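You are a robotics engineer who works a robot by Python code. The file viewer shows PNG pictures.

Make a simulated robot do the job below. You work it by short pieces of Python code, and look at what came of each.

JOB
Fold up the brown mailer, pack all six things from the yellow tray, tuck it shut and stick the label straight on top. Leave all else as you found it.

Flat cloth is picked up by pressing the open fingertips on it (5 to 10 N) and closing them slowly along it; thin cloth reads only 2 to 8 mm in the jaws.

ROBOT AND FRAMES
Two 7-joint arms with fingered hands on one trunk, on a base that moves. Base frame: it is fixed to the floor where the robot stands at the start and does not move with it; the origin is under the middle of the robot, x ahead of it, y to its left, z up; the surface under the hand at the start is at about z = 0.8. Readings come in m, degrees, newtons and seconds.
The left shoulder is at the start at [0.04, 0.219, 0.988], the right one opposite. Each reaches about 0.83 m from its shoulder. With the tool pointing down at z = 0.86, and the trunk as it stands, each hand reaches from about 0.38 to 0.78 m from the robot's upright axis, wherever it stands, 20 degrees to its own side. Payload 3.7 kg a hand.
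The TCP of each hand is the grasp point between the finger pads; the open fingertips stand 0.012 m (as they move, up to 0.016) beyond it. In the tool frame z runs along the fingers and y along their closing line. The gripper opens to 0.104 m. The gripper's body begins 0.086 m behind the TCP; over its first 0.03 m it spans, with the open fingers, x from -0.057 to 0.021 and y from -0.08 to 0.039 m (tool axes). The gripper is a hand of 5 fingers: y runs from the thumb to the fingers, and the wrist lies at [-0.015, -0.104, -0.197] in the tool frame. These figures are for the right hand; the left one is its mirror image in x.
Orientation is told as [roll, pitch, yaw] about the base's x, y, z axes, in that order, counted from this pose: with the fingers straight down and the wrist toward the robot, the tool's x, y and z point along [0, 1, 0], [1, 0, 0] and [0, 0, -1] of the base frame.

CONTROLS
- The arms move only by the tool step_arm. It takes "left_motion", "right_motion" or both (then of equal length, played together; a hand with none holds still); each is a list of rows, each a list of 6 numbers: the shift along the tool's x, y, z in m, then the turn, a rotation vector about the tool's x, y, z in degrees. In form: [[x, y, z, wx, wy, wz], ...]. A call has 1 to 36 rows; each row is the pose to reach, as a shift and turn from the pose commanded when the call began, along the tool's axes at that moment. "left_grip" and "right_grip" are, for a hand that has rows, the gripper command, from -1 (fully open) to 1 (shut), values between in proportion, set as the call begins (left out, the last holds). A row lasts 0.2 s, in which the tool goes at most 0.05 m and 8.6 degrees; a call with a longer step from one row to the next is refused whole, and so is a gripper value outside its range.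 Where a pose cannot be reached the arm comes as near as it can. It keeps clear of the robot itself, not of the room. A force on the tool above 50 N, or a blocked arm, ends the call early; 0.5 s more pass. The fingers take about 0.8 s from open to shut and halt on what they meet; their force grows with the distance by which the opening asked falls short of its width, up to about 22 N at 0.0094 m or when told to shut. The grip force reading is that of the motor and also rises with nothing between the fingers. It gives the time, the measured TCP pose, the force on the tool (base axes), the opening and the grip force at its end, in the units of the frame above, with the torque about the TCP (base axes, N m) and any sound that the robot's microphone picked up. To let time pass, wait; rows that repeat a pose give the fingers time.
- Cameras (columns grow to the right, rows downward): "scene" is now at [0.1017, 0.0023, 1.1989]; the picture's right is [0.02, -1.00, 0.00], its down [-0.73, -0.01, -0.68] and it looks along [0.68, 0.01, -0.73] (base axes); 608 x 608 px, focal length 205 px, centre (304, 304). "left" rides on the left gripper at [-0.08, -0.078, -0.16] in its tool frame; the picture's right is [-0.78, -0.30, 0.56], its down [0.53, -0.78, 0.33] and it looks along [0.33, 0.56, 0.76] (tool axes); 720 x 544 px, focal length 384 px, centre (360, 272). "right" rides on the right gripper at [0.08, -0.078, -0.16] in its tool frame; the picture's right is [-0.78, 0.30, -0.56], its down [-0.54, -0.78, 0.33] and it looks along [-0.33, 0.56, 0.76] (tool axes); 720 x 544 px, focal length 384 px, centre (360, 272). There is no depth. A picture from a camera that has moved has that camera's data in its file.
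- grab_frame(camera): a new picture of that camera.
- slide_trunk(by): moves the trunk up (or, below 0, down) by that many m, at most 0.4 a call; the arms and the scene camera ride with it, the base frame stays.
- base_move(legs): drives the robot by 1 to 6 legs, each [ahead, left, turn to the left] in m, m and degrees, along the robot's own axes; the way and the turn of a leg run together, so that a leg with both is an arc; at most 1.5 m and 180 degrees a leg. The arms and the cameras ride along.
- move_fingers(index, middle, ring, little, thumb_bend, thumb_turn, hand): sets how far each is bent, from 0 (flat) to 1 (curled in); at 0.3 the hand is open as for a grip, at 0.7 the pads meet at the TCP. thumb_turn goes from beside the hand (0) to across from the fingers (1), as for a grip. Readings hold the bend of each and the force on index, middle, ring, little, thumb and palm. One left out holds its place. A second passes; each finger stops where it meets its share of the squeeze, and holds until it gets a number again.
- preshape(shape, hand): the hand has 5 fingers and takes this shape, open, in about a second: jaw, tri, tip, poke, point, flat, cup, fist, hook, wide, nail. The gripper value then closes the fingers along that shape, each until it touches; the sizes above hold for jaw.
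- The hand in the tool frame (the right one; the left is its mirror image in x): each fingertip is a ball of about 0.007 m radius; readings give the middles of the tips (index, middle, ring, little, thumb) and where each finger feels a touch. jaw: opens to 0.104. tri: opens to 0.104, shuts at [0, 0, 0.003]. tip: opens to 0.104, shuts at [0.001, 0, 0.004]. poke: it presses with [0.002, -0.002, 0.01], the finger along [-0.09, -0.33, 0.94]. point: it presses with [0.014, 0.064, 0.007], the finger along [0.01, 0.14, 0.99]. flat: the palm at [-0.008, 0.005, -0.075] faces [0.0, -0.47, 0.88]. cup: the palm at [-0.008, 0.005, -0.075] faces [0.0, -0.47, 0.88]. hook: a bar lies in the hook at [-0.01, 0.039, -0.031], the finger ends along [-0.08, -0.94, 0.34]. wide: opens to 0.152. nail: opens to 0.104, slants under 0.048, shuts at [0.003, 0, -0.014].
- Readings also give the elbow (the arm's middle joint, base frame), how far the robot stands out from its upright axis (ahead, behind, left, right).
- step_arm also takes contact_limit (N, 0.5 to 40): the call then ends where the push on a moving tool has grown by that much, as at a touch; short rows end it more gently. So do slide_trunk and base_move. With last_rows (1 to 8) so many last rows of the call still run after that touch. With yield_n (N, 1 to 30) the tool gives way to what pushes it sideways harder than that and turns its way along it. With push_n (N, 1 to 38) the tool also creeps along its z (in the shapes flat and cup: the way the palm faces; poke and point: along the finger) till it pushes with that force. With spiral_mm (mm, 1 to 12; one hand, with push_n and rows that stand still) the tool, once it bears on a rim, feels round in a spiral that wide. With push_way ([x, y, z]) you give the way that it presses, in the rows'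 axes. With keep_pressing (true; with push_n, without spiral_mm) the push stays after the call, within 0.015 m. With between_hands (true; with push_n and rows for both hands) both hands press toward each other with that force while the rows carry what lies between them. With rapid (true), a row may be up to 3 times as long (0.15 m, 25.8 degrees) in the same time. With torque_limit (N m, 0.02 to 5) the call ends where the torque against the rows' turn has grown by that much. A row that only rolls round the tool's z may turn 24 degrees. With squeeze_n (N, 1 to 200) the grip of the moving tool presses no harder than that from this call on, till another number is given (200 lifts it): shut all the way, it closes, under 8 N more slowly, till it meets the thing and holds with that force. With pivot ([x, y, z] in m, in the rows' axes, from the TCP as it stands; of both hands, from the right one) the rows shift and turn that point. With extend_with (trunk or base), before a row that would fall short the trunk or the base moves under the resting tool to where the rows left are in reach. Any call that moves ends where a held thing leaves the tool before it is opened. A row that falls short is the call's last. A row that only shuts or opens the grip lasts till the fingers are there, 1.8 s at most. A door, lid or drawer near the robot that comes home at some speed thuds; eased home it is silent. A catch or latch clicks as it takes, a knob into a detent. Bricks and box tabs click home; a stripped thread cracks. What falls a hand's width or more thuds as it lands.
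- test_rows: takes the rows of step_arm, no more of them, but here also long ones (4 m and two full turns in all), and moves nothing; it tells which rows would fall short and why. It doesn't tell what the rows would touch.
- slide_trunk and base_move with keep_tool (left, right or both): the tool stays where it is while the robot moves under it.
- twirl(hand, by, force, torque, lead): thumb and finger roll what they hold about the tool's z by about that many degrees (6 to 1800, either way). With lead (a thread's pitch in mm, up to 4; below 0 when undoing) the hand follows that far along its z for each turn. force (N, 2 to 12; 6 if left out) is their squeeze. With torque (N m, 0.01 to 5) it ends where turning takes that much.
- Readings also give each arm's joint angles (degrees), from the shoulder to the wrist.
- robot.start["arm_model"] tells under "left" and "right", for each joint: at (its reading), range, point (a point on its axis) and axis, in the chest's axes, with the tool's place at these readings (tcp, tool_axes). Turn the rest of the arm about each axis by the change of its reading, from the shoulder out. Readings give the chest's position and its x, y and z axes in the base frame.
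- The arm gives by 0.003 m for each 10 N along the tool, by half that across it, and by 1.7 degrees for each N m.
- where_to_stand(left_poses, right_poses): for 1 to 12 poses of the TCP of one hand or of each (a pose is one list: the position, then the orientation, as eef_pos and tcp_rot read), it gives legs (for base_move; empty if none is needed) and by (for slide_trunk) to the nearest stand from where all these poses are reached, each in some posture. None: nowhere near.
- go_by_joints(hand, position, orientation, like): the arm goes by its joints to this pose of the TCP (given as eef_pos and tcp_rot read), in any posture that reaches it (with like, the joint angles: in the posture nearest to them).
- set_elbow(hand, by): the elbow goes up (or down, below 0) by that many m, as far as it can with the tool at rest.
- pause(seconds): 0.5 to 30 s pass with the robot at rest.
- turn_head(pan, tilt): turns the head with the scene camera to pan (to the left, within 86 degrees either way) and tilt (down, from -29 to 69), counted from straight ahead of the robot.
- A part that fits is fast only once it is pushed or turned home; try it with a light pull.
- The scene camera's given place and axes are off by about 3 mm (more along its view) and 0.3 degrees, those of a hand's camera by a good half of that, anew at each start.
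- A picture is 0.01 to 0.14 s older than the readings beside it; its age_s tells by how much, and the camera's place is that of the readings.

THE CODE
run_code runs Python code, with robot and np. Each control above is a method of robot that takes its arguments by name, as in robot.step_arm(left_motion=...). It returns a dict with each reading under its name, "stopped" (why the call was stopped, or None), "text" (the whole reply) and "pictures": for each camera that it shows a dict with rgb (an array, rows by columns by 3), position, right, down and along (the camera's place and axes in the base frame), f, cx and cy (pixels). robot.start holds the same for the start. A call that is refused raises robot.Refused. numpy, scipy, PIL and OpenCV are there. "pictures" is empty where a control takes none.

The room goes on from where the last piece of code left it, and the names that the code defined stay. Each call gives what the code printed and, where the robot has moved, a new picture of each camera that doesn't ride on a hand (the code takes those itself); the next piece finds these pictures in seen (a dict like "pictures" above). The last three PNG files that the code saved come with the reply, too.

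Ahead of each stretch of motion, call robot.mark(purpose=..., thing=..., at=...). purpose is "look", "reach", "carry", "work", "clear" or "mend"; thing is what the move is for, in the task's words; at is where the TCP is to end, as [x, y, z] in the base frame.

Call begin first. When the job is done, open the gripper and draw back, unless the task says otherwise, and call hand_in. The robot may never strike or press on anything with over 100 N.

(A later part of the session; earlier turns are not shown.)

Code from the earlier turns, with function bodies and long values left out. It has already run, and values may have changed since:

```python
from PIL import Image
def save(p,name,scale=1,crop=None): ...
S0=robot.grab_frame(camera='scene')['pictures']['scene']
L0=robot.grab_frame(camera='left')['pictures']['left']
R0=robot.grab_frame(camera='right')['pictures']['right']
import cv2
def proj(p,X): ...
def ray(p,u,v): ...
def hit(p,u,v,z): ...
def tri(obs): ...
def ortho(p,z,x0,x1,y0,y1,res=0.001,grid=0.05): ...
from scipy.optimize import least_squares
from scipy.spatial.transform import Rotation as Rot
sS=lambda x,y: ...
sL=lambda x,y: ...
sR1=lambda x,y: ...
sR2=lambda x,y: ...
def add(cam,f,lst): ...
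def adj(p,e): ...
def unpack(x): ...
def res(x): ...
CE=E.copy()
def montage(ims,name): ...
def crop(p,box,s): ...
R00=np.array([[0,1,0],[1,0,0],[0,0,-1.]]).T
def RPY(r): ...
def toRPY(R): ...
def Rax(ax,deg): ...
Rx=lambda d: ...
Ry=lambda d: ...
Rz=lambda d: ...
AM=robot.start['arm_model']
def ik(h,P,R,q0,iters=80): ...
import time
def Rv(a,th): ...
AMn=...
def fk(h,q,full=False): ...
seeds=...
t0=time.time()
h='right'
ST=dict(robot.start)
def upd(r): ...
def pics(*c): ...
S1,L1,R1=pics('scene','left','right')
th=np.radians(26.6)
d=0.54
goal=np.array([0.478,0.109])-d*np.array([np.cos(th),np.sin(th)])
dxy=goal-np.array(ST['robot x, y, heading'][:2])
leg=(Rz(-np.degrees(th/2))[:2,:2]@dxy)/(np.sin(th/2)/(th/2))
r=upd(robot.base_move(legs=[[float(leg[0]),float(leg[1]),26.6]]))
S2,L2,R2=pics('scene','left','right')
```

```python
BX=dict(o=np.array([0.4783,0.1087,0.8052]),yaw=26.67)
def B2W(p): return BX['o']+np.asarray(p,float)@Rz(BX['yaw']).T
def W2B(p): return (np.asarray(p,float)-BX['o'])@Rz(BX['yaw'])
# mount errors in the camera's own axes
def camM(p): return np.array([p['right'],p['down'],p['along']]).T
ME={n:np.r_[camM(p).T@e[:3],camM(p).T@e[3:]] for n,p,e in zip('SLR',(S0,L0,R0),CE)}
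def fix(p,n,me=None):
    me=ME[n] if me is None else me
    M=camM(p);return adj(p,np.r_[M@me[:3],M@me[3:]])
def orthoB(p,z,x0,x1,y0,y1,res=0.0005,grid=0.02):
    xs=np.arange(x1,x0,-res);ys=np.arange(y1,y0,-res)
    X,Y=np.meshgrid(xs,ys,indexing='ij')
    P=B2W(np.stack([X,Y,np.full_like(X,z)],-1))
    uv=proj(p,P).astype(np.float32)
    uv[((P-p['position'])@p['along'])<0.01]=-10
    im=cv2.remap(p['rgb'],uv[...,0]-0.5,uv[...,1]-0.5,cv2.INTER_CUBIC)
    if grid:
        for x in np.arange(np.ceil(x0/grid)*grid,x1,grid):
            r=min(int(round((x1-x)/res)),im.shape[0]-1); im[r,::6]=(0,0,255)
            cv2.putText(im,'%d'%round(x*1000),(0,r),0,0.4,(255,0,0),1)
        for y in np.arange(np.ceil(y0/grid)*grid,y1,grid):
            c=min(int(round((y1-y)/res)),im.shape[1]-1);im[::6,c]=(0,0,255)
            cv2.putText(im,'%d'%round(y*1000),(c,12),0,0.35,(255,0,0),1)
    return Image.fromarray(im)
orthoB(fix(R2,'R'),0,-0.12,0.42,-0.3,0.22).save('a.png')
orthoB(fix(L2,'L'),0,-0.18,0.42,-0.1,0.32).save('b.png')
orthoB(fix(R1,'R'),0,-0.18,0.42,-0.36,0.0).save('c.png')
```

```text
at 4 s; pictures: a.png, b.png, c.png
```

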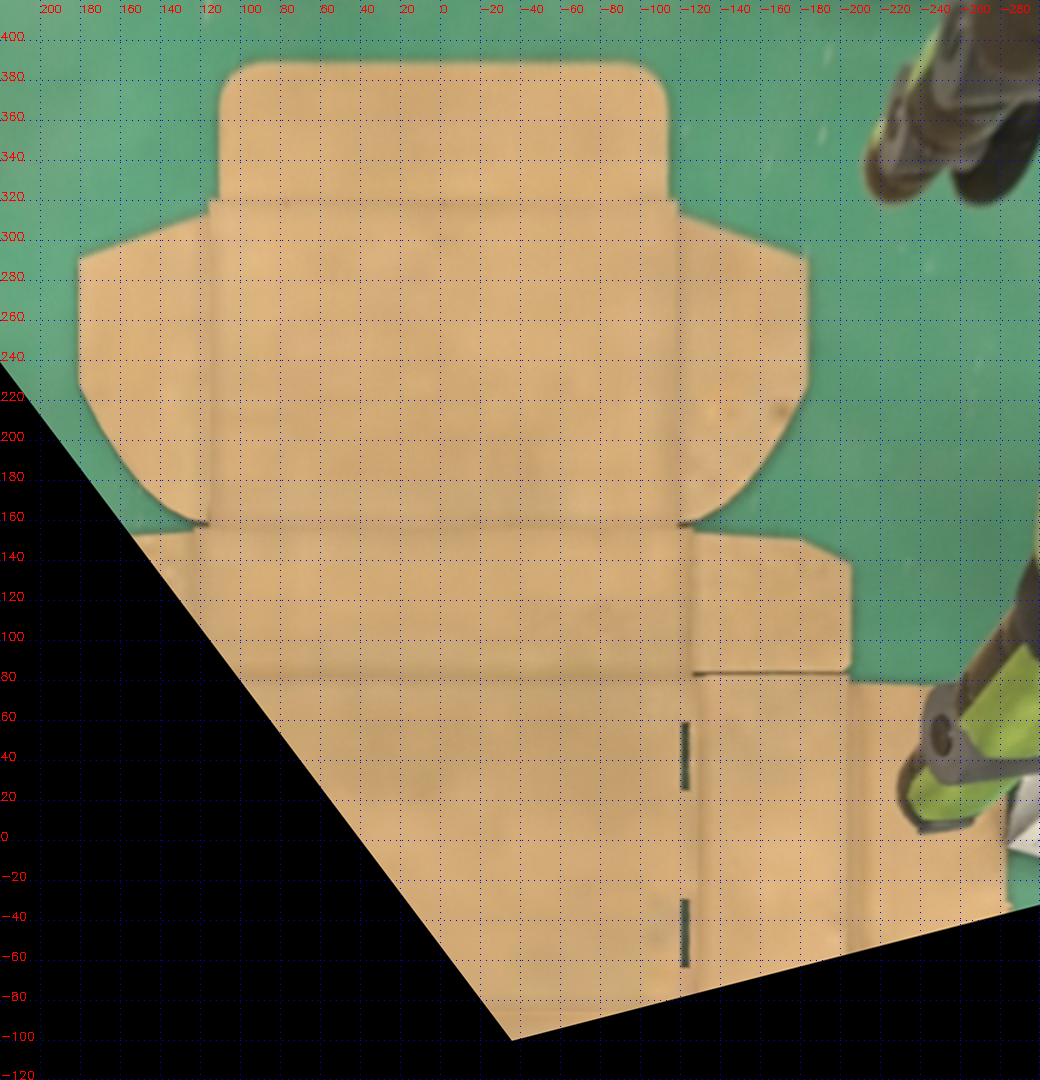

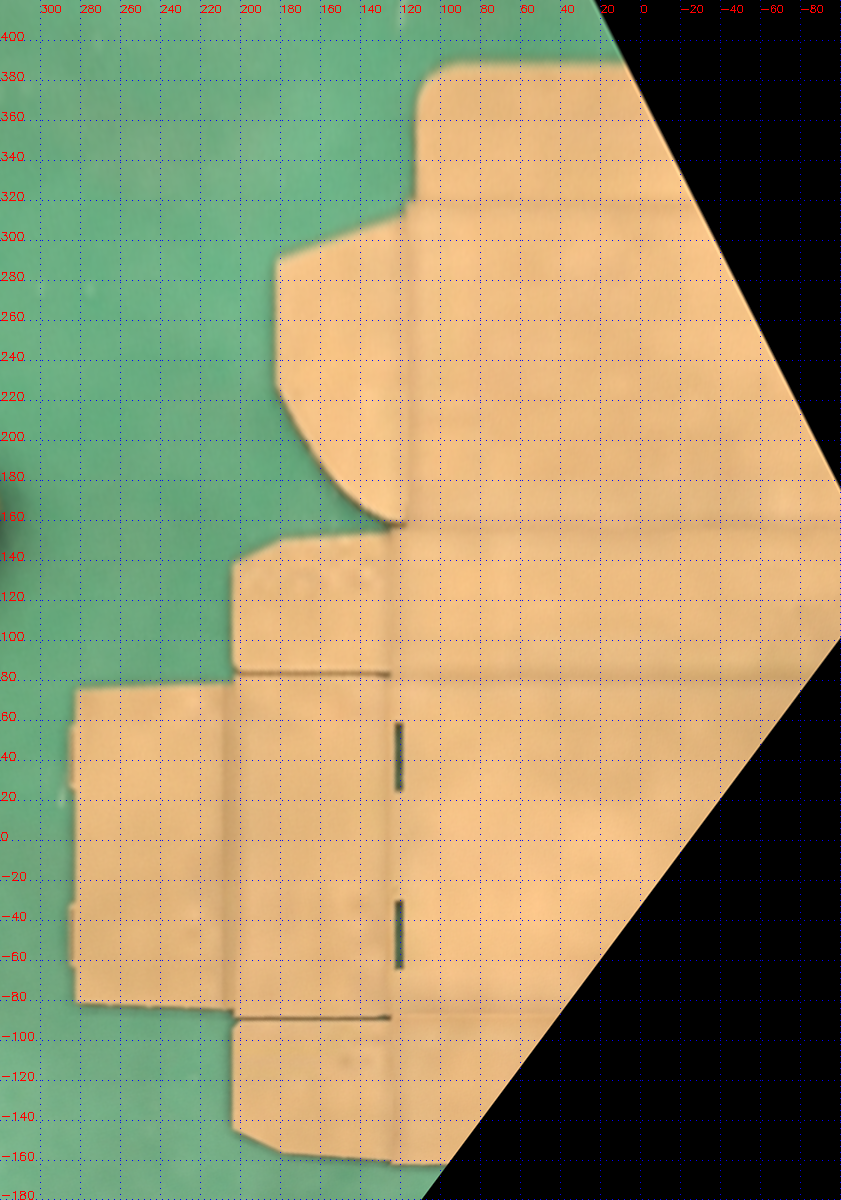

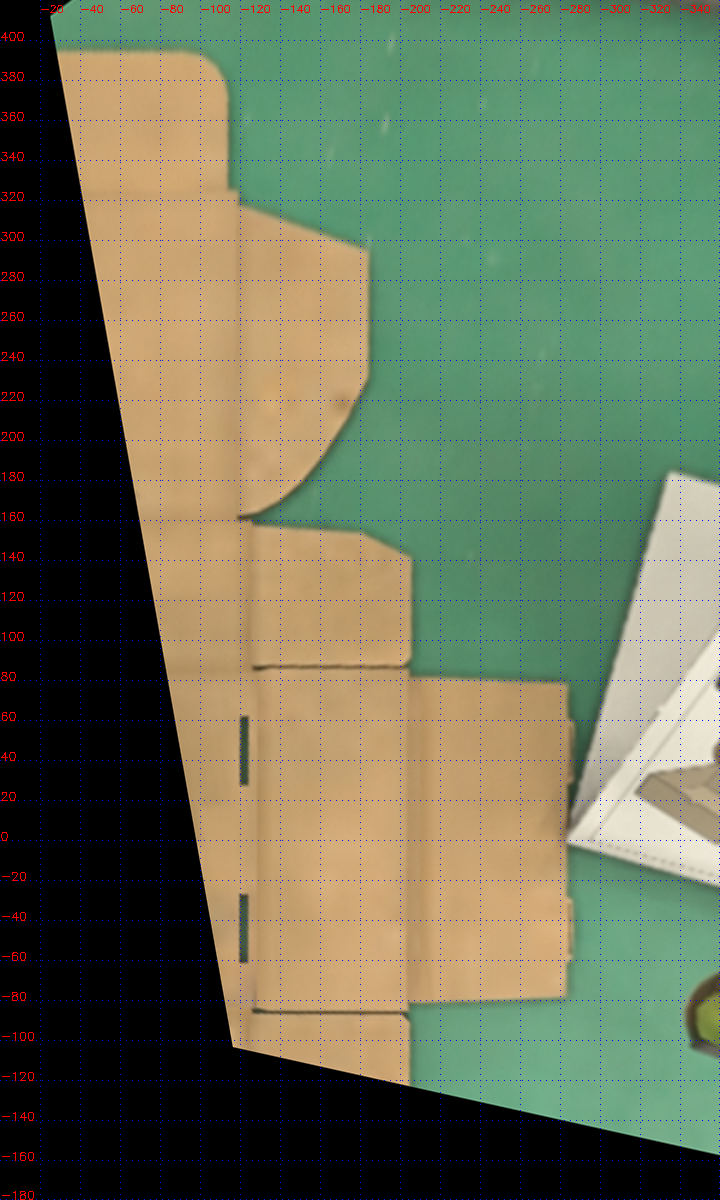

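```python
BX['o']=B2W([-0.0027,-0.0003,0])
from scipy.interpolate import PchipInterpolator
from scipy.spatial.transform import Slerp
def OB(yaw=0,pitch=0,roll=0): return Rz(BX['yaw']+yaw)@Ry(pitch)@Rx(roll)@R00
def cur(h): return np.array(ST[h+'_eef_pos'],float),RPY(ST[h+'_tcp_rot'])
def chest(): return np.array(ST['chest position']),np.array(ST['chest axes']).T
def ikW(h,P,R,q0=None,iters=60):
    c,A=chest();q,e,el=ik(h,A.T@(P-c),A.T@R,ST[h+'_joint angles'] if q0 is None else q0,iters);return q,e,A@el+c
def ang(R1,R2): return np.degrees(np.linalg.norm(Rot.from_matrix(R1.T@R2).as_rotvec()))
def path(start,wps,v=0.04,w=7.5,n=None,smooth=True,ease=True):
    pts=[start]+list(wps)
    seg=[max(np.linalg.norm(b[0]-a[0])/v,ang(a[1],b[1])/w,1e-3) for a,b in zip(pts,pts[1:])]
    s=np.r_[0,np.cumsum(seg)]
    PP=np.array([p[0] for p in pts])
    f=PchipInterpolator(s,PP) if smooth and len(pts)>2 else (lambda t:np.stack([np.interp(t,s,PP[:,k]) for k in range(3)],-1))
    sl=Slerp(s,Rot.from_matrix(np.array([p[1] for p in pts])))
    N=n or max(1,int(np.ceil(s[-1]))+(1 if ease and s[-1]>2 else 0))
    while True:
        if ease and N>3:
            wt=np.ones(N);wt[0]=0.6;wt[-1]=0.45
        else: wt=np.ones(N)
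        t=np.clip(np.cumsum(wt)/wt.sum()*s[-1],0,s[-1])
        out=list(zip(f(t),sl(t).as_matrix()))
        allp=[start]+out
        if n or all(np.linalg.norm(b[0]-a[0])<0.049 and ang(a[1],b[1])<8.4 for a,b in zip(allp,allp[1:])): return out
        N+=1
def rows(h,poses):
    P,R=cur(h)
    return [[float(x) for x in np.r_[R.T@(p-P),np.degrees(Rot.from_matrix(R.T@r).as_rotvec())]] for p,r in poses]
def gw(w,mx=0.104): return float(np.clip(1-2*w/mx,-1,1))
def rep(r,hs=('left','right')):
    if r.get('stopped'): print('STOPPED:',r['stopped'])
    for k in r:
        if 'sound' in k or 'note' in k: print(k,r[k])
    known=set(robot.start.keys())
    extra=[k for k in r if k not in known]
    for k in extra: print('  ',k,':',r[k])
    for h in hs:
        P,R=cur(h);Rb=Rz(-BX['yaw'])@R
        print(h[0].upper(),'t=%.1f'%ST['time_s'],'B',np.round(W2B(P)*1000,1),'rpy',np.round(toRPY(Rb),1),'F',np.round(np.array(ST[h+'_ft_force'])@Rz(BX['yaw']),1),'w',ST[h+'_width'],'ff',ST[h+'_finger forces'])
def tips(h):
    P,R=cur(h);return W2B(P+np.array(ST[h+'_fingertips'])@R.T)
def move(left=None,right=None,v=0.04,w=7.5,lg=None,rg=None,test=False,raw=False,smooth=True,ease=True,hold=0,quiet=False,**kw):
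    W={h:x for h,x in(('left',left),('right',right)) if x is not None}
    if raw: PS=W
    else:
        PS={h:path(cur(h),x,v,w,smooth=smooth,ease=ease) for h,x in W.items()}
        N=max(len(p) for p in PS.values())
        PS={h:(p if len(p)==N else path(cur(h),W[h],v,w,n=N,smooth=smooth,ease=ease)) for h,p in PS.items()}
    a={h+'_motion':rows(h,list(p)+[p[-1]]*hold) for h,p in PS.items()}
    if test:
        r=robot.test_rows(**a);print(len(next(iter(a.values()))),'rows:',r['text']);return r
    if lg is not None:a['left_grip']=lg
    if rg is not None:a['right_grip']=rg
    r=upd(robot.step_arm(**a,**kw))
    if not quiet or r.get('stopped'): rep(r,list(W))
    return r
def mark(purpose,thing,atB): robot.mark(purpose=purpose,thing=thing,at=[round(float(x),4) for x in B2W(atB)])
Pg=B2W([-0.155,-0.05,0.10]);Rg=OB(0,-10)
for s in seeds['B']:
    print(ikW('right',Pg,Rg,s))
q,e,el=ikW('right',Pg,Rg,seeds['B'][0])
mark('reach','front wall of the mailer',[-0.155,-0.05,0.10])
r=upd(robot.go_by_joints(hand='right',position=Pg.tolist(),orientation=toRPY(Rg).tolist(),like=q.tolist()));rep(r);print(ST['right_joint angles'])
r=upd(robot.preshape(shape='nail',hand='right'));print(ST['right_fingertips'],ST['right_bend'],ST['right_width'])
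R3,=pics('right');save(R3,'a.png',1.5)
```

```text
(array([  64.25992367,   27.75806419,  -80.15509983,  138.30762237,
         23.3661701 , -112.        ,   89.92626877]), np.float64(2.111657720065588e-05), array([ 0.42473664, -0.30289062,  1.0120707 ]))
(array([  64.0998302 ,   27.78789488,  -80.00668918,  138.315548  ,
         23.26926895, -112.        ,   89.7692837 ]), np.float64(0.00019875542510642378), array([ 0.424463  , -0.30320729,  1.01141516]))
L t=10.1 B [-124.8  268.8  259.6] rpy [-0.1  0.1  0.1] F [-0.4  0.5  0.8] w 0.1037 ff [0.0, 0.1, 0.0, 0.0, 0.0, 0.0]
R t=10.1 B [-153.1  -50.6  100. ] rpy [ -0.1 -10.1   0. ] F [-0.  -0.1  0.3] w 0.1035 ff [0.0, 0.0, 0.0, 0.0, 0.0, 0.1]
[65.9, 28.1, -81.7, 138.3, 24.2, -111.2, 91.4]
[[0.0016, 0.0582, 0.0025], [-0.009, -0.0042, -0.0458], [-0.0248, -0.0072, -0.053], [-0.037, -0.0084, -0.0562], [-0.0003, -0.059, 0.002]] [0.31, 0.92, 0.94, 0.93, 0.3, 0.97] 0.0983
at 11 s; pictures: scene, a.png
```

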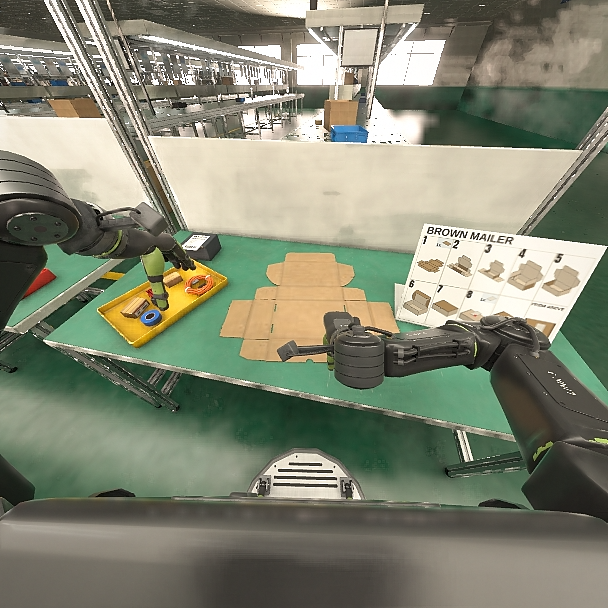

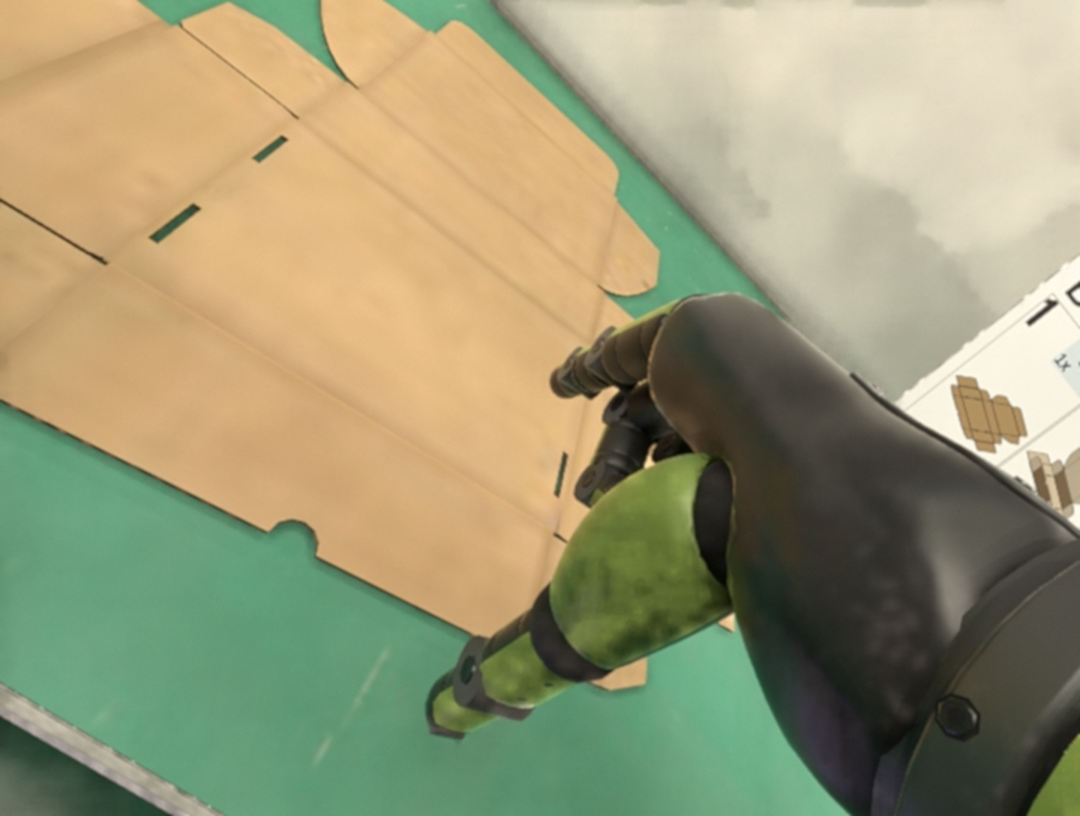

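```python
LW=[(B2W([-0.01,0.11,0.09]),OB(-55)),(B2W([0.03,0.06,0.018]),OB(-70))]
RW=[(B2W([-0.155,-0.05,0.03]),OB(0,-10))]
move(LW,RW,test=True)
mark('reach','brown mailer: hold the base, front wall edge',[0.03,0.06,0.018])
r=move(LW,RW,rg=gw(0.042))
print(ST['right_fingertips'],ST['right_bend'],ST['right_width']);print(tips('right')*1000)
L4,R4=pics('left','right');save(R4,'a.png',1.5);save(L4,'b.png',1.5)
```

```text
11 rows: every row is in reach
left fingertips at the last pose, as now bent (base frame): [[0.513, 0.129, 0.822], [0.526, 0.141, 0.821], [0.538, 0.152, 0.825], [0.546, 0.165, 0.844], [0.432, 0.214, 0.823]]
right fingertips at the last pose, as now bent (base frame): [[0.411, 0.019, 0.842], [0.354, -0.021, 0.879], [0.357, -0.037, 0.885], [0.36, -0.049, 0.888], [0.309, -0.033, 0.822]]
   left joints allow a turn about the tool's z of : [50.0, -170.0]
   right joints allow a turn about the tool's z of : [60.0, -90.0]
L t=14.5 B [27.9 60.9 20.4] rpy [  0.1   0.2 -70. ] F [-1.1  0.2 -0.1] w 0.1037 ff [0.0, 0.0, 0.0, 0.0, 0.1, 0.0]
R t=14.5 B [-154.5  -51.5   30.2] rpy [ -0.1 -10.1   0. ] F [-0.  -0.3 -0.1] w 0.0423 ff [0.1, 0.1, 0.1, 0.0, 0.1, 0.0]
[[0.0015, 0.028, -0.0142], [-0.0087, -0.0047, -0.0467], [-0.0254, -0.0073, -0.0549], [-0.0358, -0.0085, -0.062], [0.0022, -0.029, -0.0149]] [0.63, 0.93, 0.95, 0.96, 0.41, 1.0] 0.0423
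[[-129.38095907  -49.92997445   49.08761477]
 [-167.27142872  -60.09307654   75.36695391]
 [-171.26551622  -76.780833     83.0126095 ]
 [-173.68976579  -87.16969609   89.81000149]
 [-185.62054205  -49.25820067   39.77965976]]
at 14 s; pictures: scene, a.png, b.png
```

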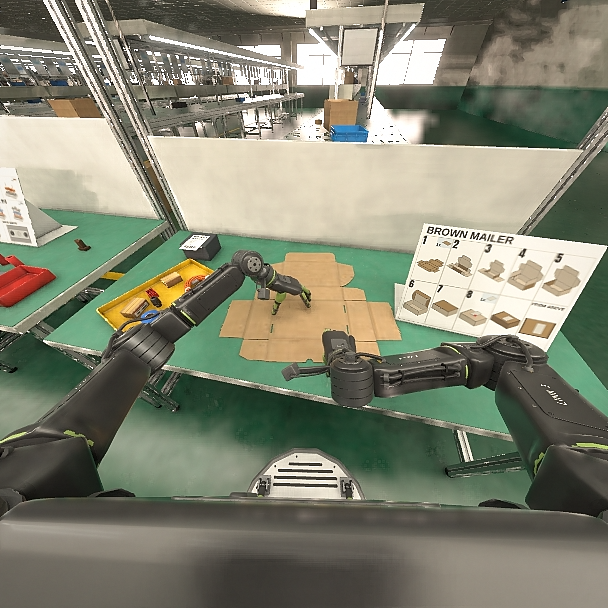

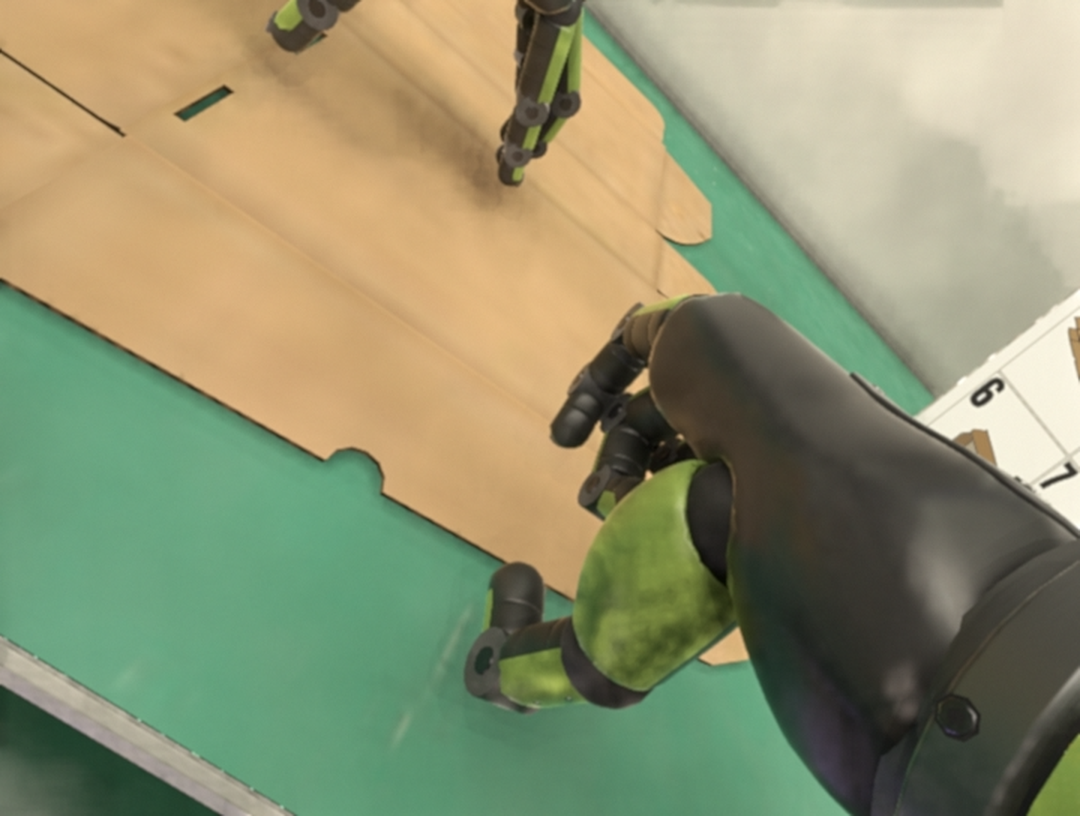

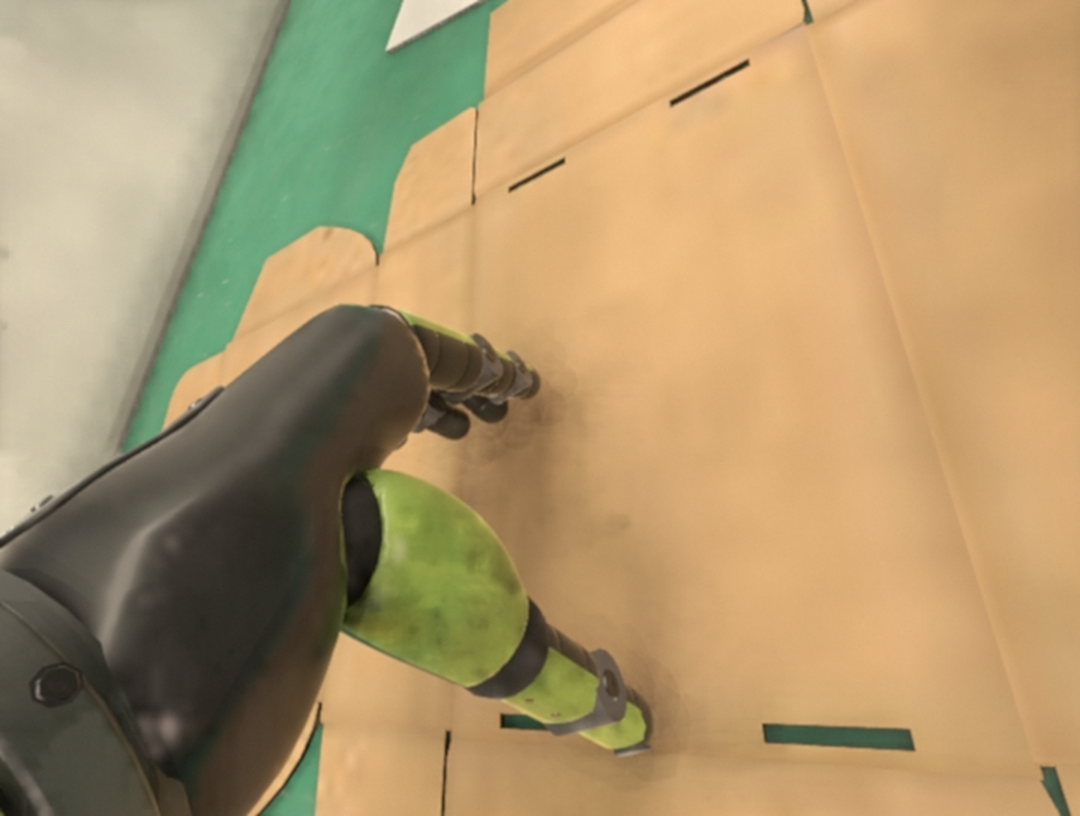

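```python
def toolray(h,p,u,v,x):
    P,R=cur(h);o=R.T@(p['position']-P);d=R.T@ray(p,u,v);return o+d*(x-o[0])/d[0]
Rf=fix(R4,'R');P,R=cur('right')
print([np.round(proj(Rf,P+R@np.array(t))*1.5) for t in ST['right_fingertips']])
def toolray2(h,p,u,v,dist):
    P,R=cur(h);o=R.T@(p['position']-P);d=R.T@ray(p,u,v);return o+d*dist
for x in(0.007,0.009,0.011,0.013):print(x,toolray('right',Rf,485/1.5,659/1.5,x))
montage([crop(R4,(295,360,420,490),6),crop(R4,(350,190,460,310),6)],'a.png')
orthoB(Rf,0,-0.2,0.12,-0.2,0.2).save('b.png')
```

```text
[array([574., 423.]), array([642., 500.]), array([706., 531.]), array([752., 549.]), array([522., 578.])]
0.007 [ 0.007      -0.05347644 -0.01876422]
0.009 [ 0.009      -0.05423593 -0.02265894]
0.011 [ 0.011      -0.05499541 -0.02655365]
0.013 [ 0.013      -0.0557549  -0.03044837]
at 14 s; pictures: a.png, b.png
```

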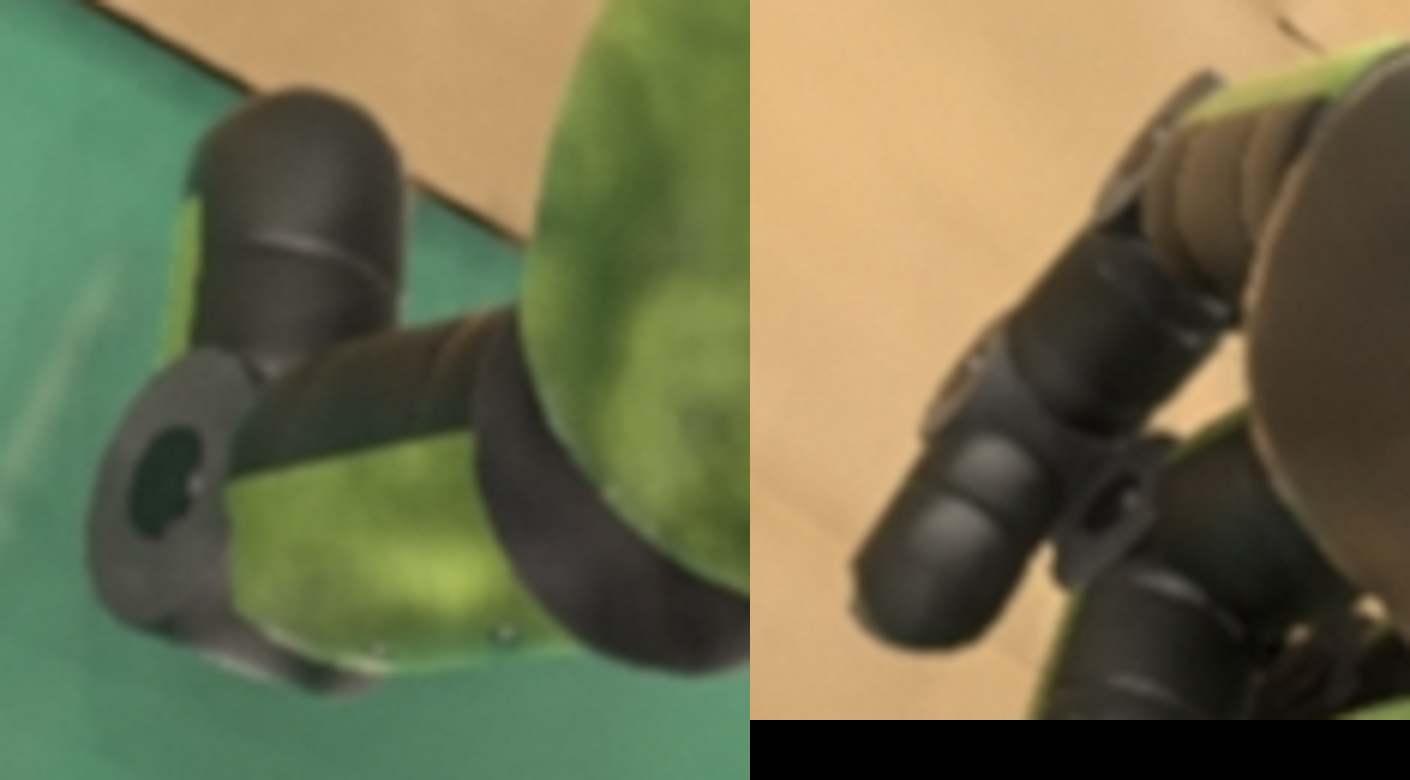

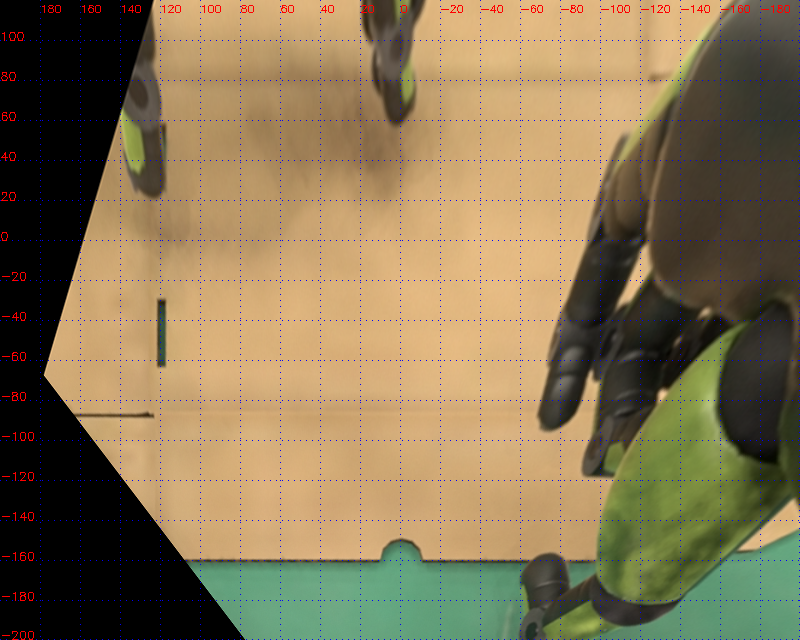

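```python
def tipPose(h,i,pB,R,loc=None):
    t=np.array(ST[h+'_fingertips'][i]) if loc is None else np.array(loc)
    return (B2W(pB)-R@t,R)
mark('work','brown mailer: hold the base down',[0.03,0.06,0.009])
P,R=cur('left')
r=move(left=[(P-[0,0,0.003],R),(P-[0,0,0.006],R)]+[(P-[0,0,0.007],R)]*3,raw=True,push_n=10,keep_pressing=True)
print(r['text'].split('left_eef')[0]);print(np.round(tips('left')*1000,1))
mark('reach','front wall edge',[-0.147,-0.05,-0.003])
r=move(right=[tipPose('right',4,[-0.178,-0.05,0.016],OB(0,-7))],v=0.015)
r=move(right=[tipPose('right',4,[-0.178,-0.05,0.0],OB(0,-7))],v=0.002,ease=False,contact_limit=2)
print(np.round(tips('right')*1000,1));print(r['text'])
R5,=pics('right');save(R5,'a.png',3,(200,230,520,520))
```

```text
left_mean force : [-2.25, 0.67, 10.13]
   left_still pressing with : 10
   left_touch : [None, [0.008, 0.0612, 0.0106], None, None, [0.0005, -0.06, 0.0088]]
   right_mean force : [-0.09, 0.01, 0.17]
   left joints allow a turn about the tool's z of : [50.0, -160.0]
L t=15.9 B [28.7 59.8  7.7] rpy [  0.4  -1.1 -70.1] F [-2.4  3.1 10.2] w 0.103 ff [0.0, 9.8, 0.0, 0.1, 0.6, 0.1]
time_s: 15.9

[[ 42.8   2.7   5.5]
 [ 57.9   8.4   5. ]
 [ 75.4  12.5   8.9]
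 [ 87.4  21.5  28. ]
 [  8.2 115.    4.1]]
   left_still pressing with : 10
   left_touch : [None, [0.0084, 0.0616, 0.0127], None, None, None]
   right joints allow a turn about the tool's z of : [20.0, -80.0]
R t=16.8 B [-147.4  -49.7    4.7] rpy [ 0.3 -6.7 -0.1] F [ 0.6  0.3 -0.5] w 0.0423 ff [0.1, 0.0, 0.0, 0.1, 0.1, 0.0]
STOPPED: stopped in row 9 (right hand): the force on the tool changed by as much as was asked; the commanded pose now lies on the row's line, as far along as the tool got
   left_still pressing with : 10
   left_touch : [None, [0.0087, 0.0623, 0.0109], None, None, [-0.0006, -0.0596, 0.0092]]
   right joints allow a turn about the tool's z of : [70.0, -80.0]
   stopped in row 9 (right hand) : the force on the tool changed by as much as was asked; the commanded pose now lies on the row's line, as far along as the tool got
R t=19.1 B [-146.8  -54.1   -8.7] rpy [-0.2 -6.7  0.1] F [ 0.   0.7 -0.7] w 0.0423 ff [0.0, 0.1, 0.1, 0.0, 0.0, 0.0]
[[-120.7  -52.5    8.7]
 [-156.9  -62.6   37.2]
 [-160.4  -79.3   45.1]
 [-162.4  -89.7   52. ]
 [-177.5  -53.4    3. ]]
time_s: 19.1
left_eef_pos: [0.4753, 0.1745, 0.8124]
left_tcp_rot: [0.4, -1.1, -43.4]
left_ft_force: [-4.0, 0.9, 9.9]
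left_still pressing with: 10
left_ft_torque: [-0.31, -0.39, -0.04]
left_width: 0.1041
left_gripper_force: 0.1
left_shape: jaw
left_bend: [0.3, 0.3, 0.3, 0.3, 0.3, 0.97]
left_finger forces: [0.0, 9.4, 0.1, 0.0, 0.6, 0.0]
left_fingertips: [[-0.0062, 0.0584, 0.0033], [0.0105, 0.0594, 0.0036], [0.0278, 0.0604, 0.0002], [0.0423, 0.0564, -0.0189], [0.0005, -0.0606, 0.0022]]
left_touch: [-, [0.0087, 0.0623, 0.0109], -, -, [-0.0006, -0.0596, 0.0092]]
left_joint angles: [56.6, 21.7, -54.1, 71.3, 74.9, -66.4, -36.5]
left_elbow: [0.1158, 0.2914, 0.9791]
right_eef_pos: [0.3691, -0.007, 0.7965]
right_tcp_rot: [-0.2, -6.7, 26.8]
right_ft_force: [-0.3, 0.6, -0.7]
right_ft_torque: [-0.01, 0.01, 0.0]
right_width: 0.0423
right_gripper_force: 0.0
right_shape: nail
right_bend: [0.63, 0.93, 0.95, 0.96, 0.41, 1.0]
right_finger forces: [0.0, 0.1, 0.1, 0.0, 0.0, 0.0]
right_fingertips: [[0.0015, 0.028, -0.0142], [-0.0087, -0.0047, -0.0467], [-0.0254, -0.0073, -0.0549], [-0.0358, -0.0085, -0.062], [0.0007, -0.0291, -0.0152]]
right_joint angles: [57.6, 31.5, -92.5, 127.8, 12.5, -95.9, 93.4]
right_elbow: [0.4074, -0.3317, 0.9826]
right joints allow a turn about the tool's z of: [70.0, -80.0]
trunk travel left (down, up): [-0.372, 0.1]
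robot x, y, heading: [-0.0055, -0.1253, 26.9]
stands out: [0.633, 0.362, 0.401, 0.428]
chest position: [-0.0039, -0.1268, 1.1349]
chest axes: [[0.8925, 0.4511, -0.0006], [-0.4511, 0.8925, -0.0004], [0.0004, 0.0006, 1.0]]
head pan, tilt: [0.9, 46.8]
stopped in row 9 (right hand): the force on the tool changed by as much as was asked; the commanded pose now lies on the row's line, as far along as the tool got
at 19 s; pictures: scene, a.png
```

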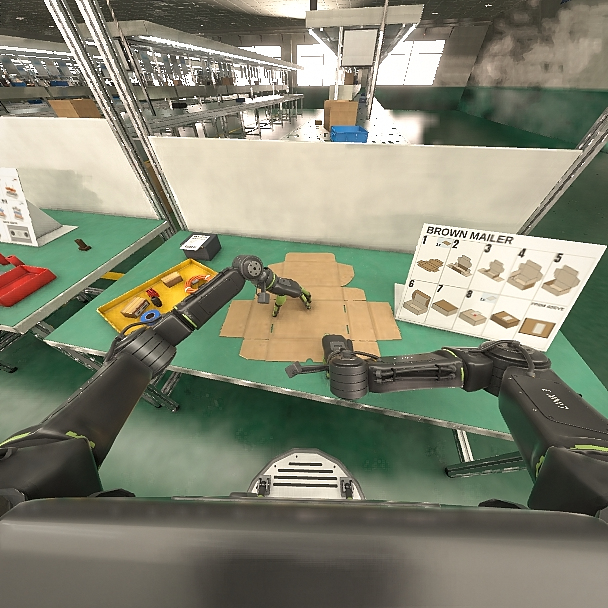

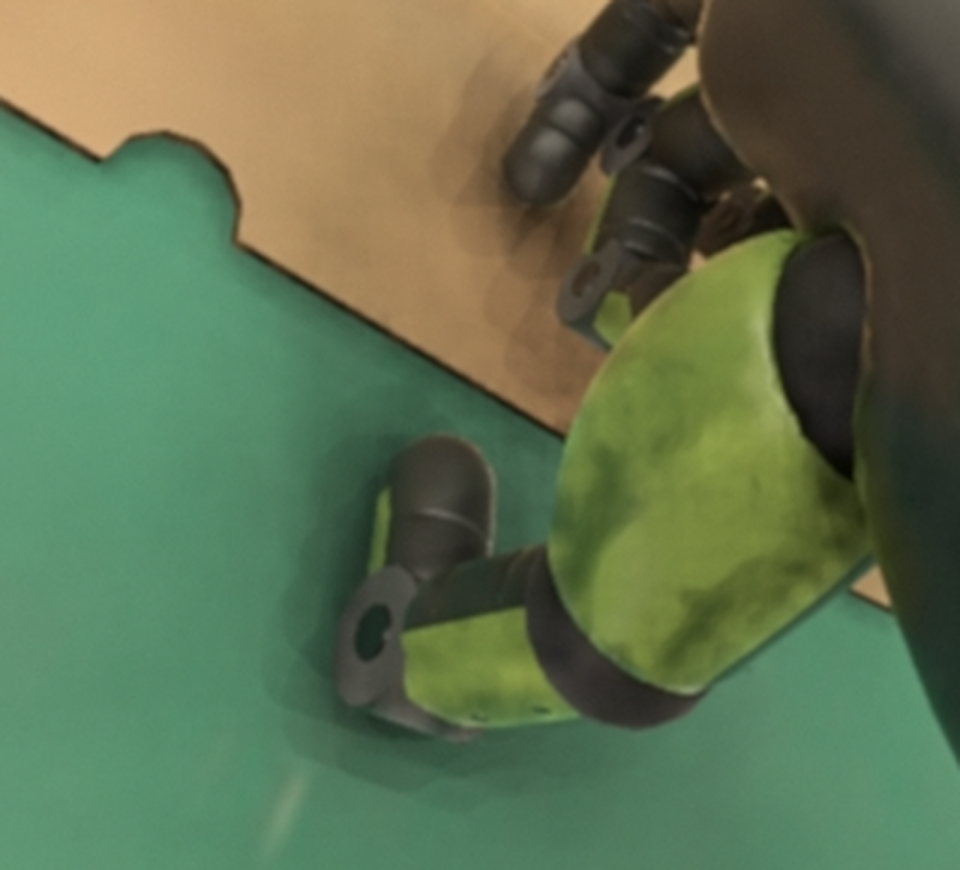

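```python
BX['o'][2]=0.8022
Rf=fix(R5,'R')
for u,v in[(0,97),(101,158),(236,238),(400,337),(560,431),(890,606)]:
    print(np.round(W2B(hit(Rf,200+u/3,230+v/3,0.8022))*1000,1))
print(np.round(tips('right')*1000,1))
P,R=cur('right');print((proj(Rf,P+R@np.array(ST['right_fingertips'][4]))-[200,230])*3,(proj(R5,P+R@np.array(ST['right_fingertips'][4]))-[200,230])*3)
montage([orthoB(Rf,0,-0.2,0.12,-0.15,0.2),orthoB(fix(pics('left')[0],'L'),0,-0.2,0.12,-0.2,0.15)],'b.png')
```

```text
[-155.2   25.5    0. ]
[-155.3   10.1    0. ]
[-155.3  -12.1    0. ]
[-155.6  -42.1    0. ]
[-155.5  -75.     0. ]
[-151.6 -157.7    0. ]
[[-120.7  -52.5   11.7]
 [-156.9  -62.6   40.2]
 [-160.4  -79.3   48.1]
 [-162.4  -89.7   55. ]
 [-177.5  -53.4    6. ]]
[444.22145197 493.12381918] [440.95962868 505.0996101 ]
at 19 s; pictures: b.png
```

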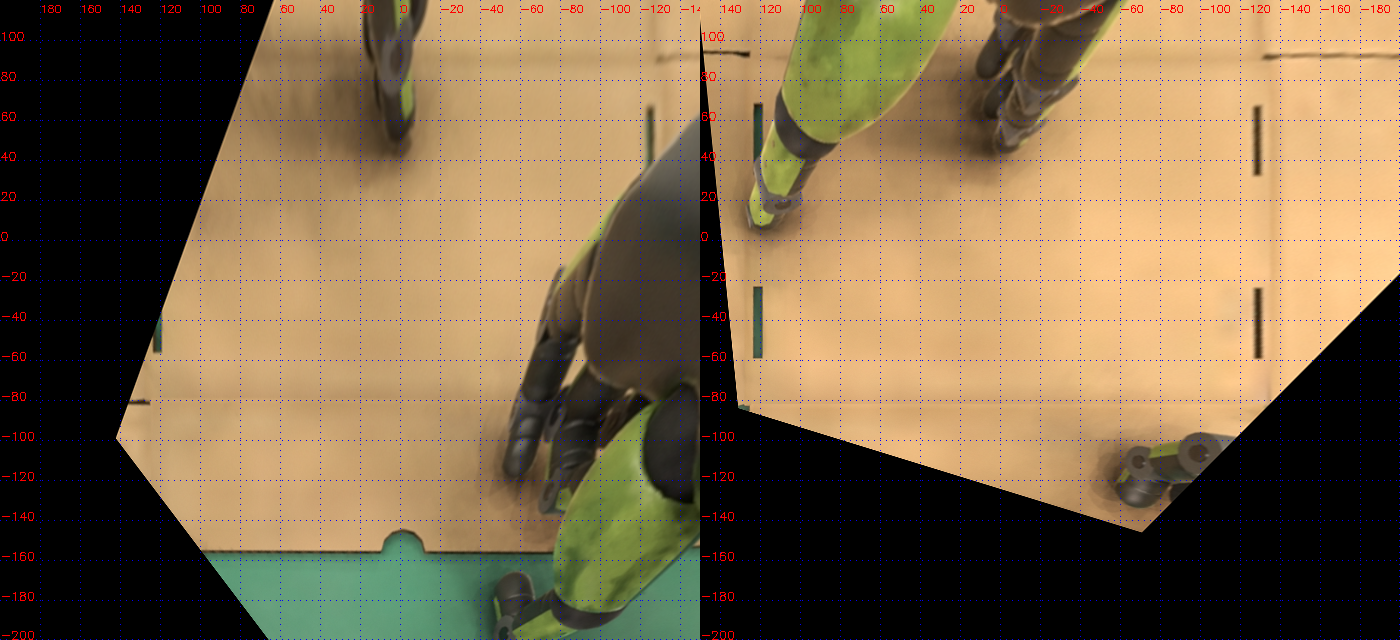

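```python
from scipy.ndimage import map_coordinates
L5,=pics('left')
half=[((-159.5,14),(-159.5,122)),((-158,128),(-153.5,179)),((-153,181),(-142.5,203)),((-140,204.5),(-92,204.5)),((-82,210),(-78.5,281)),((-77,283),(-64,283)),((-24,283),(24,283)),((64,283),(77,283)),((78.5,281),(82,210)),((92,204.5),(140,204.5)),((142.5,203),(153,181)),((153.5,179),(157,140)),((233,182.5),(292,182.5)),((294.7,180.5),(315,120)),((326,112.3),(370,112.3)),((392,88),(392,0)),
 ((58,120.1),(31,120.1)),((31,124.2),(58,124.2)),((-31,120.1),(-58,120.1)),((-58,124.2),(-31,124.2)),((27.3,121.5),(27.3,122.8)),((61.5,122.8),(61.5,121.5)),((-61.5,121.5),(-61.5,122.8)),((-27.3,122.8),(-27.3,121.5))]
SP=[]
for k,(a,b) in enumerate(half):
    a=np.array(a)/1000;b=np.array(b)/1000;L=np.linalg.norm(b-a);t=(b-a)/L;nrm=np.array([-t[1],t[0]])
    if k>=16: nrm=-nrm
    for f in np.linspace(0.1,0.9,max(2,int(L/0.012))):
        p=a+(b-a)*f
        SP.append((p,nrm,k));SP.append((p*[1,-1],nrm*[1,-1],k))
SPp=np.array([s[0] for s in SP]);SPn=np.array([s[1] for s in SP]);SPk=np.array([s[2] for s in SP])
print(SPn[[0,-1]],SPn[SPk==16][:2],SPn[SPk==20][:2])
views=[(S0,'S',0),(L0,'L',0),(R0,'R',0),(S1,'S',0),(L1,'L',0),(R1,'R',0),(S2,'S',1),(L2,'L',1),(R2,'R',1),(R3,'R',1),(L4,'L',1),(R4,'R',1),(L5,'L',1),(R5,'R',1)]
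def bw(pose,xy):
    return np.c_[xy@Rz(np.degrees(pose[3]))[:2,:2].T+pose[:2],np.full(len(xy),pose[2])]
def findedges(p,pose,pts,nr,rng=0.005,ks=None):
    ts=np.linspace(-rng,rng,41);out=[]
    img=p['rgb'].astype(float)
    for i,(q,n) in enumerate(zip(pts,nr)):
        W=bw(pose,q+ts[:,None]*n)
        if ((W-p['position'])@p['along']).min()<0.02: continue
        uv=proj(p,W)
        if uv.min()<2 or uv[:,0].max()>img.shape[1]-2 or uv[:,1].max()>img.shape[0]-2: continue
        c=np.stack([map_coordinates(img[...,k],[uv[:,1]-.5,uv[:,0]-.5],order=1) for k in range(3)],-1)
        i0=c[:3].mean(0)
        if not(i0[0]>i0[1]*1.1 and i0[1]>i0[2]*1.15 and i0[0]>140):continue
        m=c[:,0].argmin()
        slot=ks is not None and ks[i]>=16
        if slot:
            if c[m,0]>100 or c[m,1]<c[m,0]*0.95:continue
        else:
            o=c[-3:].mean(0)
            if not(o[1]>o[0]*1.25 and o[1]>90):continue
        lev=(i0[0]+c[m,0])/2;j=np.argmax(c[:,0]<lev)
        if j<1:continue
        f=(c[j-1,0]-lev)/(c[j-1,0]-c[j,0]);out.append((i,)+tuple(uv[j-1]+f*(uv[j]-uv[j-1])))
    return np.array(out).reshape(-1,3)
P0=[np.array([0.4783,0.1087,0.8052,np.radians(26.67)]),np.r_[BX['o'][:2],0.8052,np.radians(26.67)]]
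def hits(p,uv,z):
    d=p['along']+np.outer((uv[:,0]-p['cx'])/p['f'],p['right'])+np.outer((uv[:,1]-p['cy'])/p['f'],p['down'])
    return p['position']+d*((z-p['position'][2])/d[:,2])[:,None]
ED=[findedges(fix(p,n),P0[g],SPp,SPn,ks=SPk) for p,n,g in views]
print([len(e) for e in ED])
nv=len(views)
def res2(x,split=False):
    me=dict(zip('SLR',x[:18].reshape(3,6)));z=x[18];ps=x[19:25].reshape(2,3);sc=x[25];off=x[26:50];pe=x[50:].reshape(nv,6);r=[]
    for (p,n,g),e,q in zip(views,ED,pe):
        c=adj(fix(p,n,me[n]),q);W=hits(c,e[:,1:],z);i=e[:,0].astype(int)
        xy=(W[:,:2]-ps[g,:2])@Rz(np.degrees(ps[g,2]))[:2,:2]
        r.append((((xy-SPp[i]*sc)*SPn[i]).sum(1)-off[SPk[i]])/(0.0015 if n=='S' else 0.0006))
    if split:return r
    pr=[(me['S']/np.array([.003,.003,.004,.005,.005,.005])),me['L']/np.array([.002]*3+[.003]*3),me['R']/np.array([.002]*3+[.003]*3),[(z-0.8022)/0.001],off/0.0007,(pe/np.array([.0008]*3+[.002]*3)).ravel()]
    return np.concatenate(r+pr)
x0=np.r_[ME['S'],ME['L'],ME['R'],0.8022,P0[0][[0,1,3]],P0[1][[0,1,3]],1,np.zeros(24),np.zeros(nv*6)]
sol=least_squares(res2,x0,loss='soft_l1',x_scale=0.001,max_nfev=30);x=sol.x
print(np.round(x[:18].reshape(3,6)*1000,1),x[18],x[19:25],np.degrees(x[[21,24]]),x[25]);print(np.round(x[26:50]*1000,1));print(np.round(x[50:].reshape(nv,6)*1000,1));print([round(float(np.median(abs(r))),2) for r in res2(x,True)])
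```

```text
[[-1.  0.]
 [-1.  0.]] [[ 0.  1.]
 [ 0. -1.]] [[ 1. -0.]
 [ 1.  0.]]
[104, 54, 40, 102, 75, 60, 82, 68, 68, 53, 36, 25, 26, 26]
[[ 1.   4.1  2.7 -0.9 -4.8  0.6]
 [-0.1 -0.9  1.4  5.2 -1.9 -1.8]
 [ 0.4  1.5  1.1 -2.1  0.5 -0.3]] 0.8033555478350349 [0.47895081 0.10743849 0.46409358 0.47885257 0.1065365  0.4644489 ] [26.59060344 26.61096166] 1.0022883705164534
[-0.4 -0.5 -0.3  0.2 -0.1  0.1  0.1  0.2 -0.4  0.3 -0.4 -0.7  0.4  0.4
  0.3  0.4 -0.5  0.5 -0.6  0.5 -0.1  0.1 -0.3  0.1]
[[ 0.  -0.  -0.2  0.2  0.3 -0. ]
 [-0.1 -0.4 -0.2 -0.4 -0.9 -0.4]
 [-0.1 -0.2 -0.7 -0.1  0.8 -0.9]
 [-0.  -0.1 -0.1  0.4 -0.   0.2]
 [-0.   0.9 -0.6  0.3  0.7  0.4]
 [ 0.1  0.  -0.7 -0.9  0.9  0.7]
 [-0.1 -0.   0.1 -0.  -0.2  0.1]
 [ 0.5  0.2  0.2  0.3 -1.2 -0.2]
 [ 0.6  0.2  0.8  1.  -0.6 -0.6]
 [-0.2 -0.3  0.3  0.  -0.4  0. ]
 [-0.4 -0.1  1.1 -0.  -0.3 -0.7]
 [ 0.3  0.4  0.4  0.8 -0.2  0. ]
 [ 0.2  0.1 -0.3 -0.1 -0.   1.3]
 [-1.2 -0.6 -0.4 -0.9  0.4  0.2]]
[0.16, 0.07, 0.13, 0.15, 0.15, 0.12, 0.27, 0.12, 0.13, 0.2, 0.22, 0.1, 0.33, 0.17]
at 19 s; pictures: none, as the robot has not moved
```

```python
ME=dict(zip('SLR',x[:18].reshape(3,6).copy()))
BX['o']=np.array([0.47885,0.1067,0.803]);BX['yaw']=26.6
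Rf=fix(R5,'R')
print([np.round(W2B(hit(Rf,200+u/3,230+v/3,0.803))*1000,1) for u,v in[(0,97),(236,238),(400,337),(560,431)]])
t=tips('right')[4];print(t*1000)
P,R=cur('right')
ex=Rz(BX['yaw'])[:,0];ey=Rz(BX['yaw'])[:,1];ez=np.array([0,0,1.])
dx=-0.1635-t[0]
mark('work','front wall: get under its edge',W2B(P+ex*dx))
n=8
r=move(right=[(P+ex*dx*(k+1)/n-ez*0.0007,R) for k in range(n)],raw=True,contact_limit=4)
print(np.round(tips('right')*1000,1),ST['right_fingertips'][4],r.get('right_touch'))
R6,=pics('right');save(R6,'a.png',3,(200,230,520,520))
```

```text
[array([-157.5,   26.1,    0. ]), array([-157.5,  -11.4,    0. ]), array([-157.7,  -41.2,    0. ]), array([-157.5,  -73.9,    0. ])]
[-179.72044277  -51.87780131    5.19855668]
   left_still pressing with : 10
   left_touch : [None, [0.0089, 0.0618, 0.0112], None, None, [0.0002, -0.0588, 0.009]]
   right_touch : [None, None, None, None, [-0.0028, -0.0299, -0.0066]]
   right joints allow a turn about the tool's z of : [30.0, -80.0]
R t=21.1 B [-133.3  -52.3   -6.3] rpy [-0.2 -6.6  0.2] F [-1.1 -0.2  3. ] w 0.0422 ff [0.1, 0.1, 0.0, 0.1, 3.3, 0.0]
[[-107.1  -50.6   11. ]
 [-143.3  -60.8   39.6]
 [-146.7  -77.5   47.5]
 [-148.7  -87.9   54.4]
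 [-163.9  -51.6    5.5]] [0.0007, -0.0291, -0.0152] [None, None, None, None, [-0.0028, -0.0299, -0.0066]]
at 21 s; pictures: scene, a.png
```

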